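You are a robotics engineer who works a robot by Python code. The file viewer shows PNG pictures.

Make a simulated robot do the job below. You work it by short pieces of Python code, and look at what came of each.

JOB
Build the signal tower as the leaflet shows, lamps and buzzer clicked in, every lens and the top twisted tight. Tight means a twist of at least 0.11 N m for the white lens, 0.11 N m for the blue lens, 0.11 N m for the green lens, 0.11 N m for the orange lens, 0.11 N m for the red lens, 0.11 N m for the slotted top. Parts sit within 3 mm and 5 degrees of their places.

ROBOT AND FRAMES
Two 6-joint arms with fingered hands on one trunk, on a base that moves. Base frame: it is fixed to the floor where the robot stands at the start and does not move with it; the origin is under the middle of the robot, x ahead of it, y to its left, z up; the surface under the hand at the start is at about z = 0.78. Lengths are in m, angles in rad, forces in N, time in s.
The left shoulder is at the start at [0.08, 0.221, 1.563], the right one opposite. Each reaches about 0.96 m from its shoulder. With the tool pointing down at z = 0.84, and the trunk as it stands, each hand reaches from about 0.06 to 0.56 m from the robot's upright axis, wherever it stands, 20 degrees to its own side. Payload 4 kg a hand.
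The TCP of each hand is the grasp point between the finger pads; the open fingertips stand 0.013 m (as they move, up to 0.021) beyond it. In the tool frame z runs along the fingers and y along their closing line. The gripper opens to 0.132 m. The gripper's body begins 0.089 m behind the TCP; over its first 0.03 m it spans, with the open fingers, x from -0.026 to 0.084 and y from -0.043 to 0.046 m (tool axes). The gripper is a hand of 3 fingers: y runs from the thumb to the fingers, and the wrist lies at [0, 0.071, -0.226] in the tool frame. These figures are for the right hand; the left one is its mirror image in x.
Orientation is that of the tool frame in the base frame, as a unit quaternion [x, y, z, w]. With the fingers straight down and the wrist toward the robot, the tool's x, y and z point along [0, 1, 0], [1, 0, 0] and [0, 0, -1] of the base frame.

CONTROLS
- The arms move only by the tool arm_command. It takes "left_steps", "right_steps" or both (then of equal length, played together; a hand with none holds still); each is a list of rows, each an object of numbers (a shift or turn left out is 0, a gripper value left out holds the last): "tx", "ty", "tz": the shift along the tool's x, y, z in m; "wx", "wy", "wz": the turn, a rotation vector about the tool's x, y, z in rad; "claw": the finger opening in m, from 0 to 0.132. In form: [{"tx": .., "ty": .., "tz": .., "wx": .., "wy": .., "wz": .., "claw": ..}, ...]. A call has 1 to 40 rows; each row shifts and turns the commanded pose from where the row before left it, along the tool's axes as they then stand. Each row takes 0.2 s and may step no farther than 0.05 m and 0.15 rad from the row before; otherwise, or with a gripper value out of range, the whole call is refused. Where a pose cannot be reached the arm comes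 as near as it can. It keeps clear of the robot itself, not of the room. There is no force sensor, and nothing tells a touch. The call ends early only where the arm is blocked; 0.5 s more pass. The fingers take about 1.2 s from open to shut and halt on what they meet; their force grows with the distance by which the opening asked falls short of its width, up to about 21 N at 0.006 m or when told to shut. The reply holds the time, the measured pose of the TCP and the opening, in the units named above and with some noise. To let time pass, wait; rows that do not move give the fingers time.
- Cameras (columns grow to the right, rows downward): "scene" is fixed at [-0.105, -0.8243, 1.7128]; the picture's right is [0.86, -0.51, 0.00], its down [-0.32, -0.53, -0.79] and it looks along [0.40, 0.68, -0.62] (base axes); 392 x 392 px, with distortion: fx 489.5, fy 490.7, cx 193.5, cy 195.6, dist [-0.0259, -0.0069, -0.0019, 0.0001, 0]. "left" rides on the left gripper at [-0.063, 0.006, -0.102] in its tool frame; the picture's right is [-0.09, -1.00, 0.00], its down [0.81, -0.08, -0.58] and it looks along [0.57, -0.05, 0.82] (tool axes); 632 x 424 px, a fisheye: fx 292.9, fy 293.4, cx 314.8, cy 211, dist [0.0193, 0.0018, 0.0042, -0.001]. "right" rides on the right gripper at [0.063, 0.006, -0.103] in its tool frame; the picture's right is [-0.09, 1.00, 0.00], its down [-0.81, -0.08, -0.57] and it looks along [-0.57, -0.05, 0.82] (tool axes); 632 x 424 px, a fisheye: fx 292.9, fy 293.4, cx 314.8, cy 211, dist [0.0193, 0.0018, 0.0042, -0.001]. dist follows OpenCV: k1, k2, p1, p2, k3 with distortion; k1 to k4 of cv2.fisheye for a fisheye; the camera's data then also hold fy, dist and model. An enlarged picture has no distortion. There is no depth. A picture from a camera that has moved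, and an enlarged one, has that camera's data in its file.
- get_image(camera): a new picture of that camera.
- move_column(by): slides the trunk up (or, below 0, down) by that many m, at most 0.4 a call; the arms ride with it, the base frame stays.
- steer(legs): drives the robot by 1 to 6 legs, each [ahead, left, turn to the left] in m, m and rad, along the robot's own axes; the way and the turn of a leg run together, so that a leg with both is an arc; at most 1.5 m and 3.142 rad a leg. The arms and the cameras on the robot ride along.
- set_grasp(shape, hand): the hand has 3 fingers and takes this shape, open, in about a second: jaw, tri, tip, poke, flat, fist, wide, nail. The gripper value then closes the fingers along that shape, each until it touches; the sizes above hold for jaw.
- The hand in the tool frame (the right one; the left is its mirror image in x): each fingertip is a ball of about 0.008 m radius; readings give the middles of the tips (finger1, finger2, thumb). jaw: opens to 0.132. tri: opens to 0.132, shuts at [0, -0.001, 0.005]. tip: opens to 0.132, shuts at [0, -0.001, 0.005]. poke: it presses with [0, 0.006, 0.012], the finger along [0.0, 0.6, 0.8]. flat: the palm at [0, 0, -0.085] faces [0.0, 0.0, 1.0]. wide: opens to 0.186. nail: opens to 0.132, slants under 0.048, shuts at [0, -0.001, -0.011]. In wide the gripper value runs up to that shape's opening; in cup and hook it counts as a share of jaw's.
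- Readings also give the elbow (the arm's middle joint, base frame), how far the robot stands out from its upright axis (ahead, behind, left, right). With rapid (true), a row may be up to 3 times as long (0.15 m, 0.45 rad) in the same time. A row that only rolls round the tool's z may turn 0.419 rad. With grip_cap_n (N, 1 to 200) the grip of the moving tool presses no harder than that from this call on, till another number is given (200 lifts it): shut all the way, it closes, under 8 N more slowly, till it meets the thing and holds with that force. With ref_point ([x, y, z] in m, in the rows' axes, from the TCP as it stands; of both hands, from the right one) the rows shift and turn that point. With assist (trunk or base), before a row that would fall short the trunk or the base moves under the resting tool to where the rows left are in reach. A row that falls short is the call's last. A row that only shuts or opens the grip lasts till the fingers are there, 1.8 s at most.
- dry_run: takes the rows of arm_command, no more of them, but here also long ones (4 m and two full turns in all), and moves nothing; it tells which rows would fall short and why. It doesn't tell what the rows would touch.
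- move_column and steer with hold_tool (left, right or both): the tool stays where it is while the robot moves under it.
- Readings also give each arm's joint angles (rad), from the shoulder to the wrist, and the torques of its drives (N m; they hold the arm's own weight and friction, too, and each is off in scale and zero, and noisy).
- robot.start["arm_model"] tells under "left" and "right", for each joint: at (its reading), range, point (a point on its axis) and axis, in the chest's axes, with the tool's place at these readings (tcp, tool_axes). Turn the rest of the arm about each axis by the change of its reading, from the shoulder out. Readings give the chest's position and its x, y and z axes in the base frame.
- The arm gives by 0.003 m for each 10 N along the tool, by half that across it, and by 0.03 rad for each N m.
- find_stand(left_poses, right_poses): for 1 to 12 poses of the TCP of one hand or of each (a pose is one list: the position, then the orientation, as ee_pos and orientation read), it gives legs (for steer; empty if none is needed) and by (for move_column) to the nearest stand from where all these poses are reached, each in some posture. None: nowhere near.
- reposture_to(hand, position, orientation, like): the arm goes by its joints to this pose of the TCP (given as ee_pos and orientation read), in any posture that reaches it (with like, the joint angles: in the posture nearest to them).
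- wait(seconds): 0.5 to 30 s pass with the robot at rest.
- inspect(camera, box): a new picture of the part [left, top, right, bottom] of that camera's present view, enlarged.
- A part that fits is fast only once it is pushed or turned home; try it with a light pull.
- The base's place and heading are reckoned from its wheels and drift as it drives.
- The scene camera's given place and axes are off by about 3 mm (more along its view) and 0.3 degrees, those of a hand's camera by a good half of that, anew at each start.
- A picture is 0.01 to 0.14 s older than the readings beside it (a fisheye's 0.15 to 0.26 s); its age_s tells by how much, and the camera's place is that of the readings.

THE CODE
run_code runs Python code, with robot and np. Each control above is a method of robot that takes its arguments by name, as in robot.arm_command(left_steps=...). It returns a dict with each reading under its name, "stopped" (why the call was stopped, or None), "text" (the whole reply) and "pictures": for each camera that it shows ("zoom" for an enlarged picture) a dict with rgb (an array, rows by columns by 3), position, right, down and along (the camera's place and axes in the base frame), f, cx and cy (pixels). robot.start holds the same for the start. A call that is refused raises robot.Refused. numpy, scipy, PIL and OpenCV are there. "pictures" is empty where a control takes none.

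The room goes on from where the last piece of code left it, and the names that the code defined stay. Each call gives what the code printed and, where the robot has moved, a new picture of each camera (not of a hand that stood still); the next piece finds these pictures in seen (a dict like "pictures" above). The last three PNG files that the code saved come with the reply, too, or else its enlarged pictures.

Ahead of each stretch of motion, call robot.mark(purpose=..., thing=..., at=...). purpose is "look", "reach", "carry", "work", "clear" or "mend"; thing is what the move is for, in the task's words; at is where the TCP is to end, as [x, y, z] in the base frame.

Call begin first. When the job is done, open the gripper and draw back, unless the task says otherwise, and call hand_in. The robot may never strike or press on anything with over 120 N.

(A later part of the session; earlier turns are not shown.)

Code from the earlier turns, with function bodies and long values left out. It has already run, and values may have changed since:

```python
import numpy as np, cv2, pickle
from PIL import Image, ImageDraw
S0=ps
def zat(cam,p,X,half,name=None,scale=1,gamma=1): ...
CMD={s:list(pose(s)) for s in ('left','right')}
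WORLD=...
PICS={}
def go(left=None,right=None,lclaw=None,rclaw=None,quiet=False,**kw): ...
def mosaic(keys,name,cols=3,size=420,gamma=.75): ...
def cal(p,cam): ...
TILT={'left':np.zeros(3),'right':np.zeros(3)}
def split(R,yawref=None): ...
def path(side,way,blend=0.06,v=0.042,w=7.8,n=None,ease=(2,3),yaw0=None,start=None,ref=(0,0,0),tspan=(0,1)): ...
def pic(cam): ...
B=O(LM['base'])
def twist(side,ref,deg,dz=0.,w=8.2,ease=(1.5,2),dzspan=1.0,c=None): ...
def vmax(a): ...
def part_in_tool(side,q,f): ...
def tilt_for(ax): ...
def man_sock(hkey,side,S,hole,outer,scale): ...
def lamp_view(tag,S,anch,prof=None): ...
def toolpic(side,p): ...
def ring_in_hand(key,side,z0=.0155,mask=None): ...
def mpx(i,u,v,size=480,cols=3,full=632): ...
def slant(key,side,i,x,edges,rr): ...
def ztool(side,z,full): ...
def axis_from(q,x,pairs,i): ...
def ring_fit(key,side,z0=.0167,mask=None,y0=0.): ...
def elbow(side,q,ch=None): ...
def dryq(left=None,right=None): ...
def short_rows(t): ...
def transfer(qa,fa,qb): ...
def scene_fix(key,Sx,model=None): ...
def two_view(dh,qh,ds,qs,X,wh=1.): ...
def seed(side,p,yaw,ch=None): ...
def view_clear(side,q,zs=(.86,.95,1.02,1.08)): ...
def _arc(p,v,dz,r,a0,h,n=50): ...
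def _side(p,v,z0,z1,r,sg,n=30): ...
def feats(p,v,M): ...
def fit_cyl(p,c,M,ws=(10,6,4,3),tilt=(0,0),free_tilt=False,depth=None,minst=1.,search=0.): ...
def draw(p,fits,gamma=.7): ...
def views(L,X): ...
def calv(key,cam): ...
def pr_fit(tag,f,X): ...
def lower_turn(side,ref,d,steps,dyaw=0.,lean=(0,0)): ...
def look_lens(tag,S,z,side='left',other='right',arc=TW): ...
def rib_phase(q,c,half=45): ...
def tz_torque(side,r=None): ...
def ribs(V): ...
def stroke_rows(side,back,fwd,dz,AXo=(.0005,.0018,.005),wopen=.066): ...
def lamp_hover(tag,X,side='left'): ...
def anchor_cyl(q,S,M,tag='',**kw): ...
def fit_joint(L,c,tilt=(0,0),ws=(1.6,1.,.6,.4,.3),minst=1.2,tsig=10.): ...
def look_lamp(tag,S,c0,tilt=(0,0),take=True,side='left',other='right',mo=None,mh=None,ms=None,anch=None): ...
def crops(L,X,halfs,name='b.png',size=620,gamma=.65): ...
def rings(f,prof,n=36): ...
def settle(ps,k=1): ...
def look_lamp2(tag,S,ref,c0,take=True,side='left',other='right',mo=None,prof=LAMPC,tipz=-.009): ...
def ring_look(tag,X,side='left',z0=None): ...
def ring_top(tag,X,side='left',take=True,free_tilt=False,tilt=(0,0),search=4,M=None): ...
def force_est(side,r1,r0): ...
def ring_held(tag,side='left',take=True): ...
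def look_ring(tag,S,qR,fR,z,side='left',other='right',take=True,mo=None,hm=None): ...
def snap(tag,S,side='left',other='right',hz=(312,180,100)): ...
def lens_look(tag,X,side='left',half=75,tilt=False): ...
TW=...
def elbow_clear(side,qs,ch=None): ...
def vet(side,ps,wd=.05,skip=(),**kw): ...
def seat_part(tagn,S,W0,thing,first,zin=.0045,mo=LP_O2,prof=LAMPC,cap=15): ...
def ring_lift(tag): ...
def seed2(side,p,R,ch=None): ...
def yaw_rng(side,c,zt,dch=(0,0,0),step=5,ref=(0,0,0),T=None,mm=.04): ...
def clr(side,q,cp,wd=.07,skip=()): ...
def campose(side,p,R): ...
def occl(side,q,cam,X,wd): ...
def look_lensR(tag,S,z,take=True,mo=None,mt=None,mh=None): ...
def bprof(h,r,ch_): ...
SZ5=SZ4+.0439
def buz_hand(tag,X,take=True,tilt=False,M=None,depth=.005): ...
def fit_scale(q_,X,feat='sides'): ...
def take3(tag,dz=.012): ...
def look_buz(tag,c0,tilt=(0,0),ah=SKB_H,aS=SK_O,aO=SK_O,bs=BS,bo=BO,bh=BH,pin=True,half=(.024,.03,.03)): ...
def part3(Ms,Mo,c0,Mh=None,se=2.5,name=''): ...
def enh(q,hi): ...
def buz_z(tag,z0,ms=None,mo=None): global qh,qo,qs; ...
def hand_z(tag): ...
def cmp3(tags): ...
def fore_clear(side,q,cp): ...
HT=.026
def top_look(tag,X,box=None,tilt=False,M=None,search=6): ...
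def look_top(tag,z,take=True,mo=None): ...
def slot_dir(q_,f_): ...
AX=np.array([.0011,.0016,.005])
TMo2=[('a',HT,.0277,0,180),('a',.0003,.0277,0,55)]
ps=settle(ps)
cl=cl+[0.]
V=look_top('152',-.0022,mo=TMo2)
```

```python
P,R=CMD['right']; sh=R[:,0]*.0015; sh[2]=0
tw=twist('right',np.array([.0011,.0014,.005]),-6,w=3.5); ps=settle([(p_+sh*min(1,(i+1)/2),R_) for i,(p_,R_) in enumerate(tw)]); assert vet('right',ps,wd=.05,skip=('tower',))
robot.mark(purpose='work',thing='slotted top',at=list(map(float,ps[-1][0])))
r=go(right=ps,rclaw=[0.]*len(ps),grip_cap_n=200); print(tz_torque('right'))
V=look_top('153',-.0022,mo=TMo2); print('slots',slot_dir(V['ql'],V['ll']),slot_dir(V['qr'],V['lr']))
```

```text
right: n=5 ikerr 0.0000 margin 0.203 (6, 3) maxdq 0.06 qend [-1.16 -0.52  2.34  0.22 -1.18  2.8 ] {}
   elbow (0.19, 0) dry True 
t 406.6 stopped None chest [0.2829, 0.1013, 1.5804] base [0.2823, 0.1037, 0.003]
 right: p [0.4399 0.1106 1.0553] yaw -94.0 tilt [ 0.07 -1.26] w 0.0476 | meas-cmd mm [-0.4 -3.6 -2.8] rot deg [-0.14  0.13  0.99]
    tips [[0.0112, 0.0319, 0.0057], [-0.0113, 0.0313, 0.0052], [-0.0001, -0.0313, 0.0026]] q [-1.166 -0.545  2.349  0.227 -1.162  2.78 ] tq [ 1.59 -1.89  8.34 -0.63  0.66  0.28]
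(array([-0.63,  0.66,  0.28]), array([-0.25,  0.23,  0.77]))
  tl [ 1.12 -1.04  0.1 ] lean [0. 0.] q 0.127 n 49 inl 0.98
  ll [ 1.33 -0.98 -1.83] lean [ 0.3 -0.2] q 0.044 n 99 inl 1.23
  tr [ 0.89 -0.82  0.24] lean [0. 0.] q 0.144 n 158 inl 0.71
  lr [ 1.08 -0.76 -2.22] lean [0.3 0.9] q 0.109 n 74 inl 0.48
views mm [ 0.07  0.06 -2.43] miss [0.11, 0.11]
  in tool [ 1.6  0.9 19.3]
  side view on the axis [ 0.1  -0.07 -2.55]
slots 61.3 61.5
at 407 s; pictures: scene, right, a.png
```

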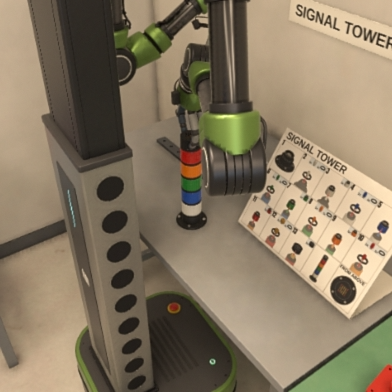

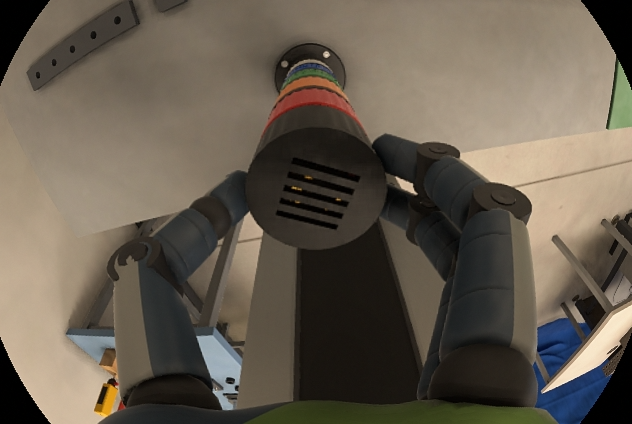

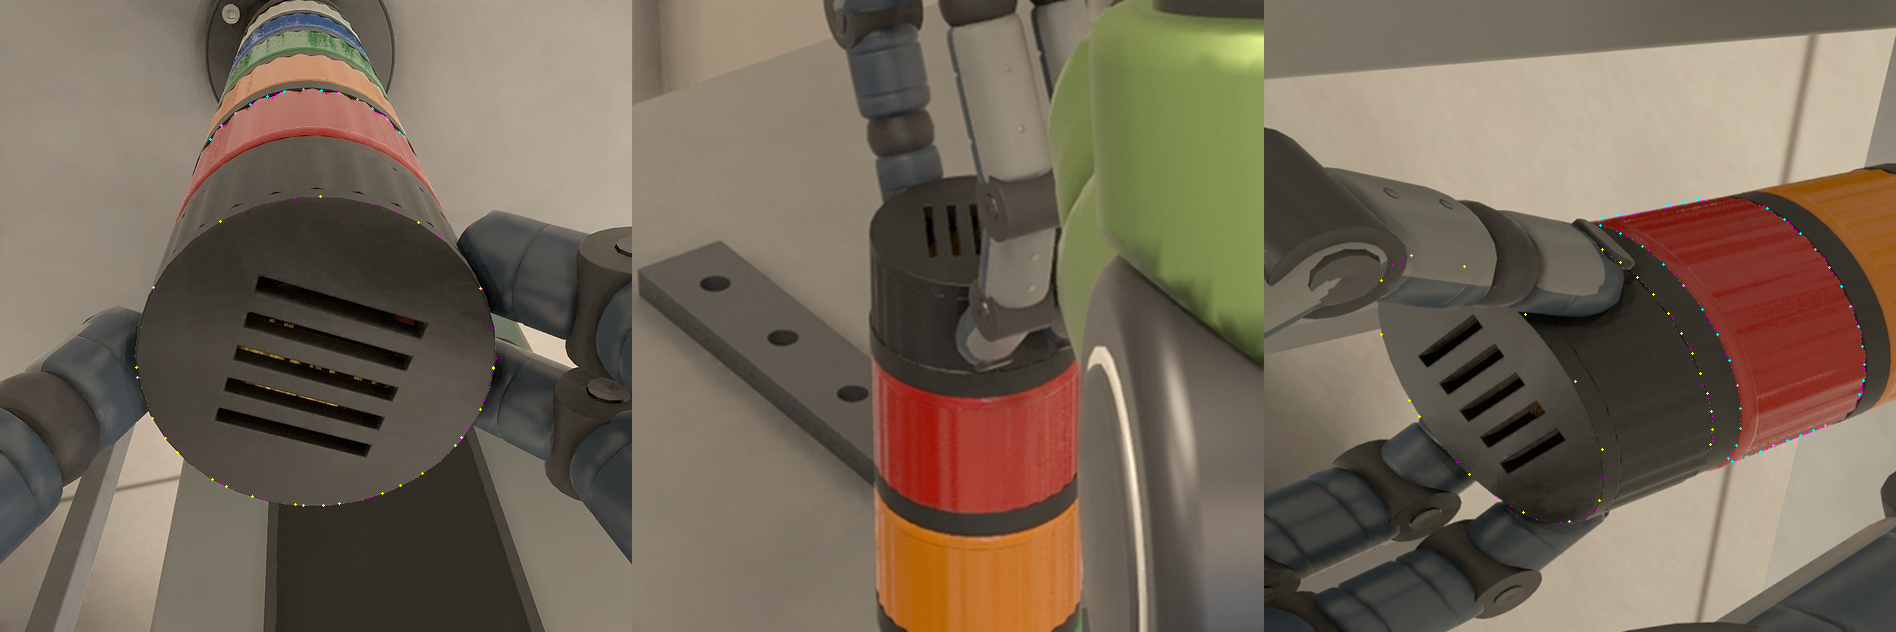

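```python
WORLD['tower'][2]=SZ5+.024; P,R=CMD['right']; y0,_=split(R,-95); TILT['right']=np.radians([-.7,0,0])
pr_=[(P,R)]*2+path('right',[(P[0],P[1],P[2]+.05,y0+2),(.53,.03,1.122,-96),(.63,-.07,1.15,-110)],blend=[.018,.06],v=.038,ease=(2,4))
ok=vet('right',pr_,wd=.08,skip=('tower',)); print(ok,[ (p*1000).round().tolist() for p,_ in pr_]); assert ok
robot.mark(purpose='clear',thing='slotted top',at=list(map(float,pr_[-1][0])))
n=len(pr_); pl=[tuple(CMD['left'])]*n
r=go(left=pl,right=pr_,rclaw=[.075]*5+[.1]*(n-5),lclaw=[.05]*5+[.1]*(n-5))
PICS['s154']=zat('scene',S0,np.r_[B[:2],.93],60); PICS['r154']=zat('right',pic('right'),np.r_[B[:2],.95],90); PICS['l154']=zat('left',pic('left'),np.r_[B[:2],.96],95)
mosaic(['s154','r154','l154'],'a.png',cols=3,size=632)
```

```text
right: n=14 ikerr 0.0000 margin 0.050 (3, 6) maxdq 0.19 qend [ 0.04 -0.24  2.43  0.68 -1.88  2.2 ] {}
   elbow (0.065, 9) dry True 
True [[440.0, 114.0, 1058.0], [440.0, 114.0, 1058.0], [440.0, 114.0, 1067.0], [440.0, 114.0, 1093.0], [459.0, 97.0, 1111.0], [484.0, 73.0, 1115.0], [509.0, 50.0, 1119.0], [533.0, 26.0, 1124.0], [558.0, 2.0, 1130.0], [582.0, -22.0, 1137.0], [603.0, -43.0, 1142.0], [618.0, -58.0, 1147.0], [627.0, -67.0, 1149.0], [630.0, -70.0, 1150.0]]
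t 410.8 stopped None chest [0.2837, 0.1022, 1.5815] base [0.2822, 0.1037, 0.003]
 left: p [0.6297 0.2941 1.1296] yaw -146.1 tilt [-16.34 -10.99] w 0.0998 | meas-cmd mm [ 4.7 -0.9  1.6] rot deg [-0.06  0.08 -0.1 ]
    tips [[-0.0127, 0.0584, 0.0046], [0.012, 0.0585, 0.0049], [-0.0001, -0.059, 0.0043]] q [-0.08  -0.183  2.347 -0.225 -1.881 -2.566] tq [ 0.63  6.13  8.18 -0.17  0.07  0.05]
 right: p [ 0.6304 -0.0728  1.149 ] yaw -110.0 tilt [ 0.11 -0.72] w 0.0994 | meas-cmd mm [ 0.4 -2.8 -1. ] rot deg [-0.06 -0.35 -0.03]
    tips [[0.0121, 0.0585, 0.0047], [-0.0123, 0.0576, 0.0042], [0.0, -0.0589, 0.0042]] q [ 0.066 -0.253  2.443  0.691 -1.878  2.171] tq [ 1.38  2.1   7.73  0.45  0.29 -0.07]
at 411 s; pictures: scene, right, left, a.png
```

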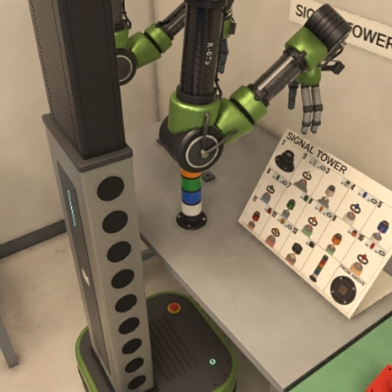

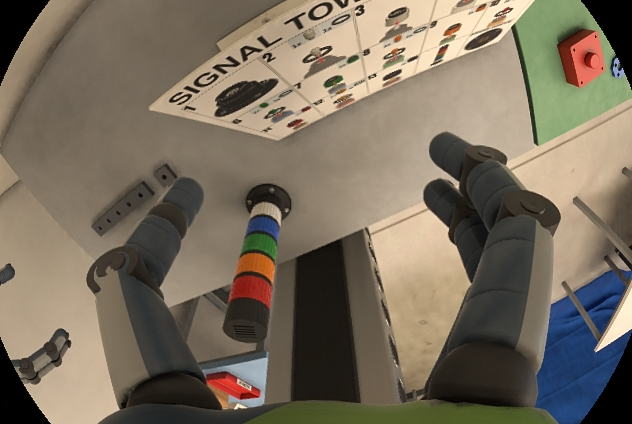

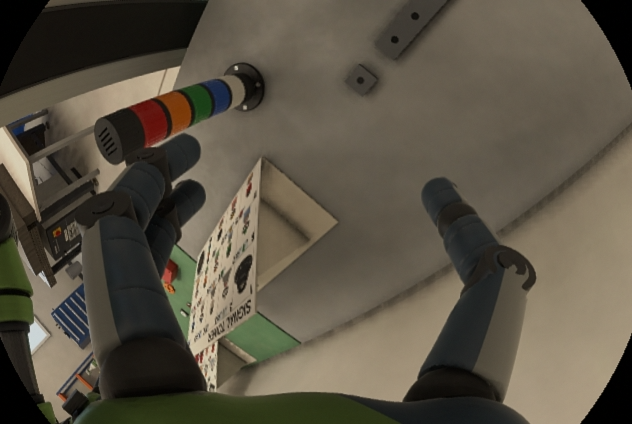

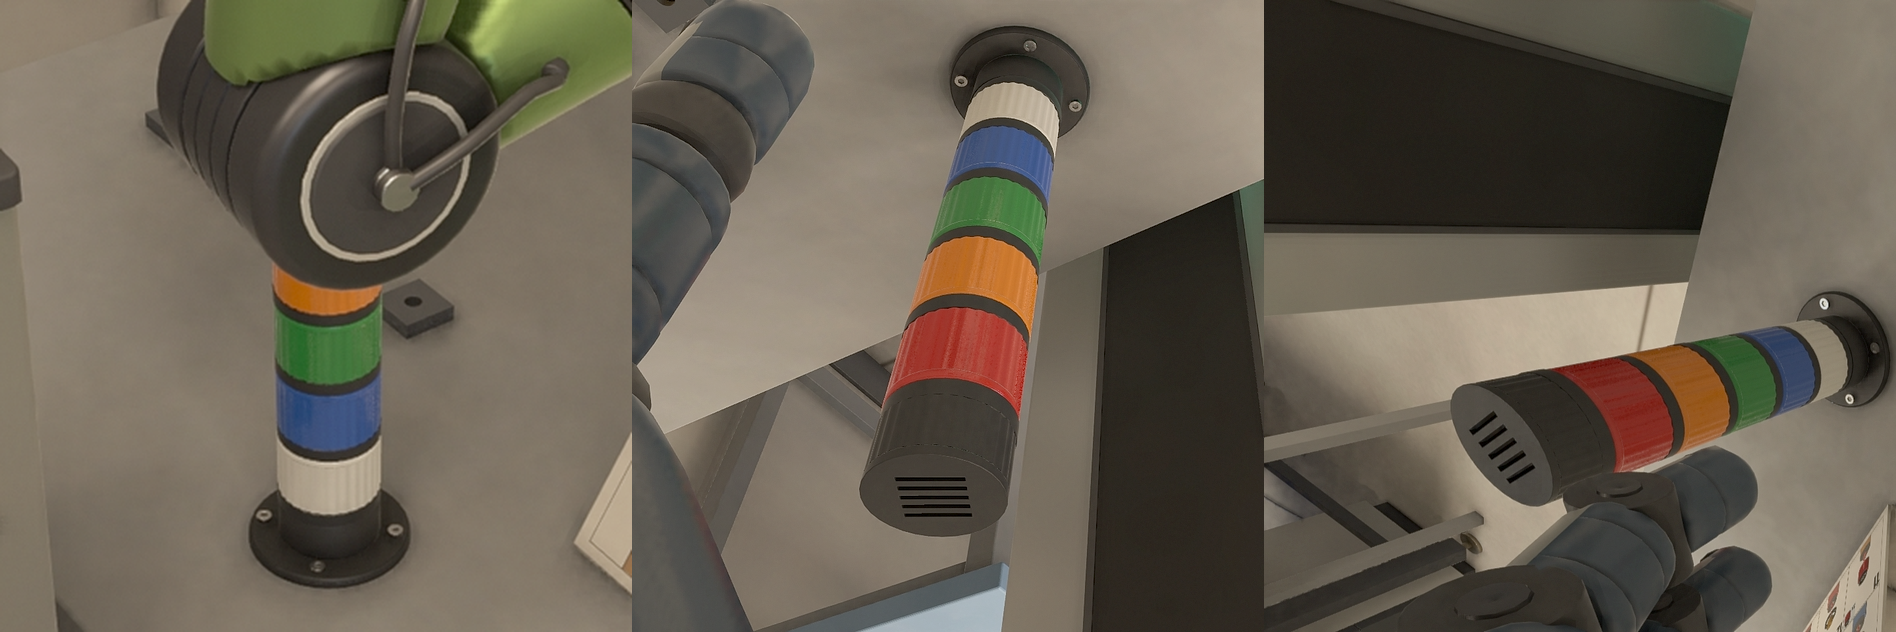

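```python
qr=cal(PICS['r154'],'right'); ql=cal(PICS['l154'],'left'); res=[]
zs=[B[2]+.0441*k for k in range(1,6)]
for nm,z in zip(['white','blue','green','orange','red'],zs):
    X=np.r_[B[:2],z]; M=TW+[('a',-.046,.0277,0,60)]
    f1=fit_cyl(qr,X,M,search=2.5,ws=(4,3,2),minst=.6); f2=fit_cyl(ql,X,M,search=2.5,ws=(4,3,2),minst=.6); print(nm,end=' '); views([(f1['c']-X,qr,1),(f2['c']-X,ql,1)],X); res.append((f1,f2))
X=np.r_[B[:2],zs[-1]-.0022]; M=[('a',HT,.0277,0,180),('s',.002,.022,.0279,1),('s',.002,.022,.0279,-1)]
f1=fit_cyl(qr,X,M,search=2.5,ws=(4,3,2),minst=.6); f2=fit_cyl(ql,X,M,search=2.5,ws=(4,3,2),minst=.6); print('top',end=' '); views([(f1['c']-X,qr,1),(f2['c']-X,ql,1)],X)
A0=robot.start['pictures']['scene']['rgb']; A1=pic('scene')['rgb']
Image.fromarray(np.hstack([A0,A1,((A0.astype(int)+A1)//2).astype(np.uint8)])).resize((1176*3//2,392*3//2),Image.LANCZOS).save('a.png')
```

```text
white views mm [ 0.84 -1.48 -0.13] miss [0.4, 0.4]
blue views mm [ 0.9  -1.71 -0.12] miss [0.49, 0.49]
green views mm [ 0.58 -1.33 -0.4 ] miss [0.42, 0.42]
orange views mm [ 1.05 -1.49 -0.56] miss [0.38, 0.38]
red views mm [ 1.24 -1.46 -0.41] miss [0.39, 0.39]
top views mm [ 1.03 -1.36 -0.69] miss [0.49, 0.49]
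at 411 s; pictures: a.png
```

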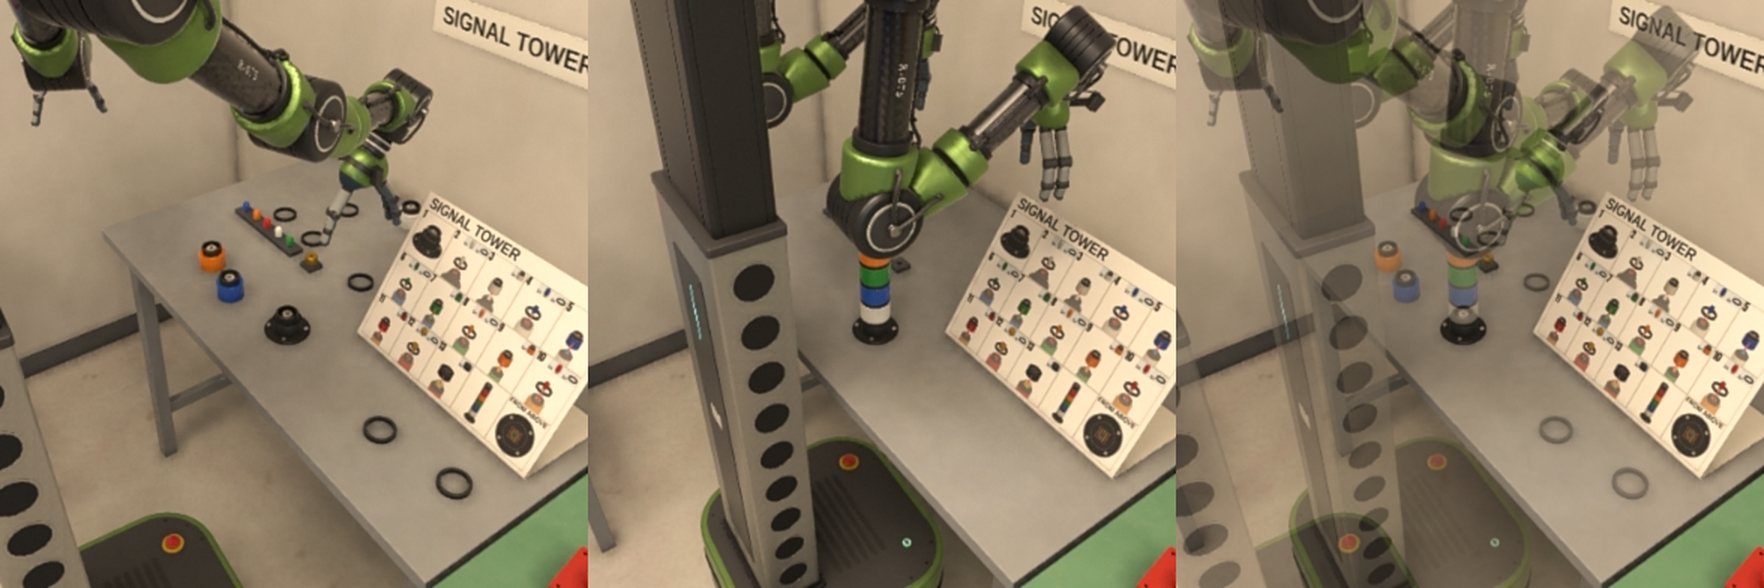

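Request:
hand_in()

```text
Handed in.
```

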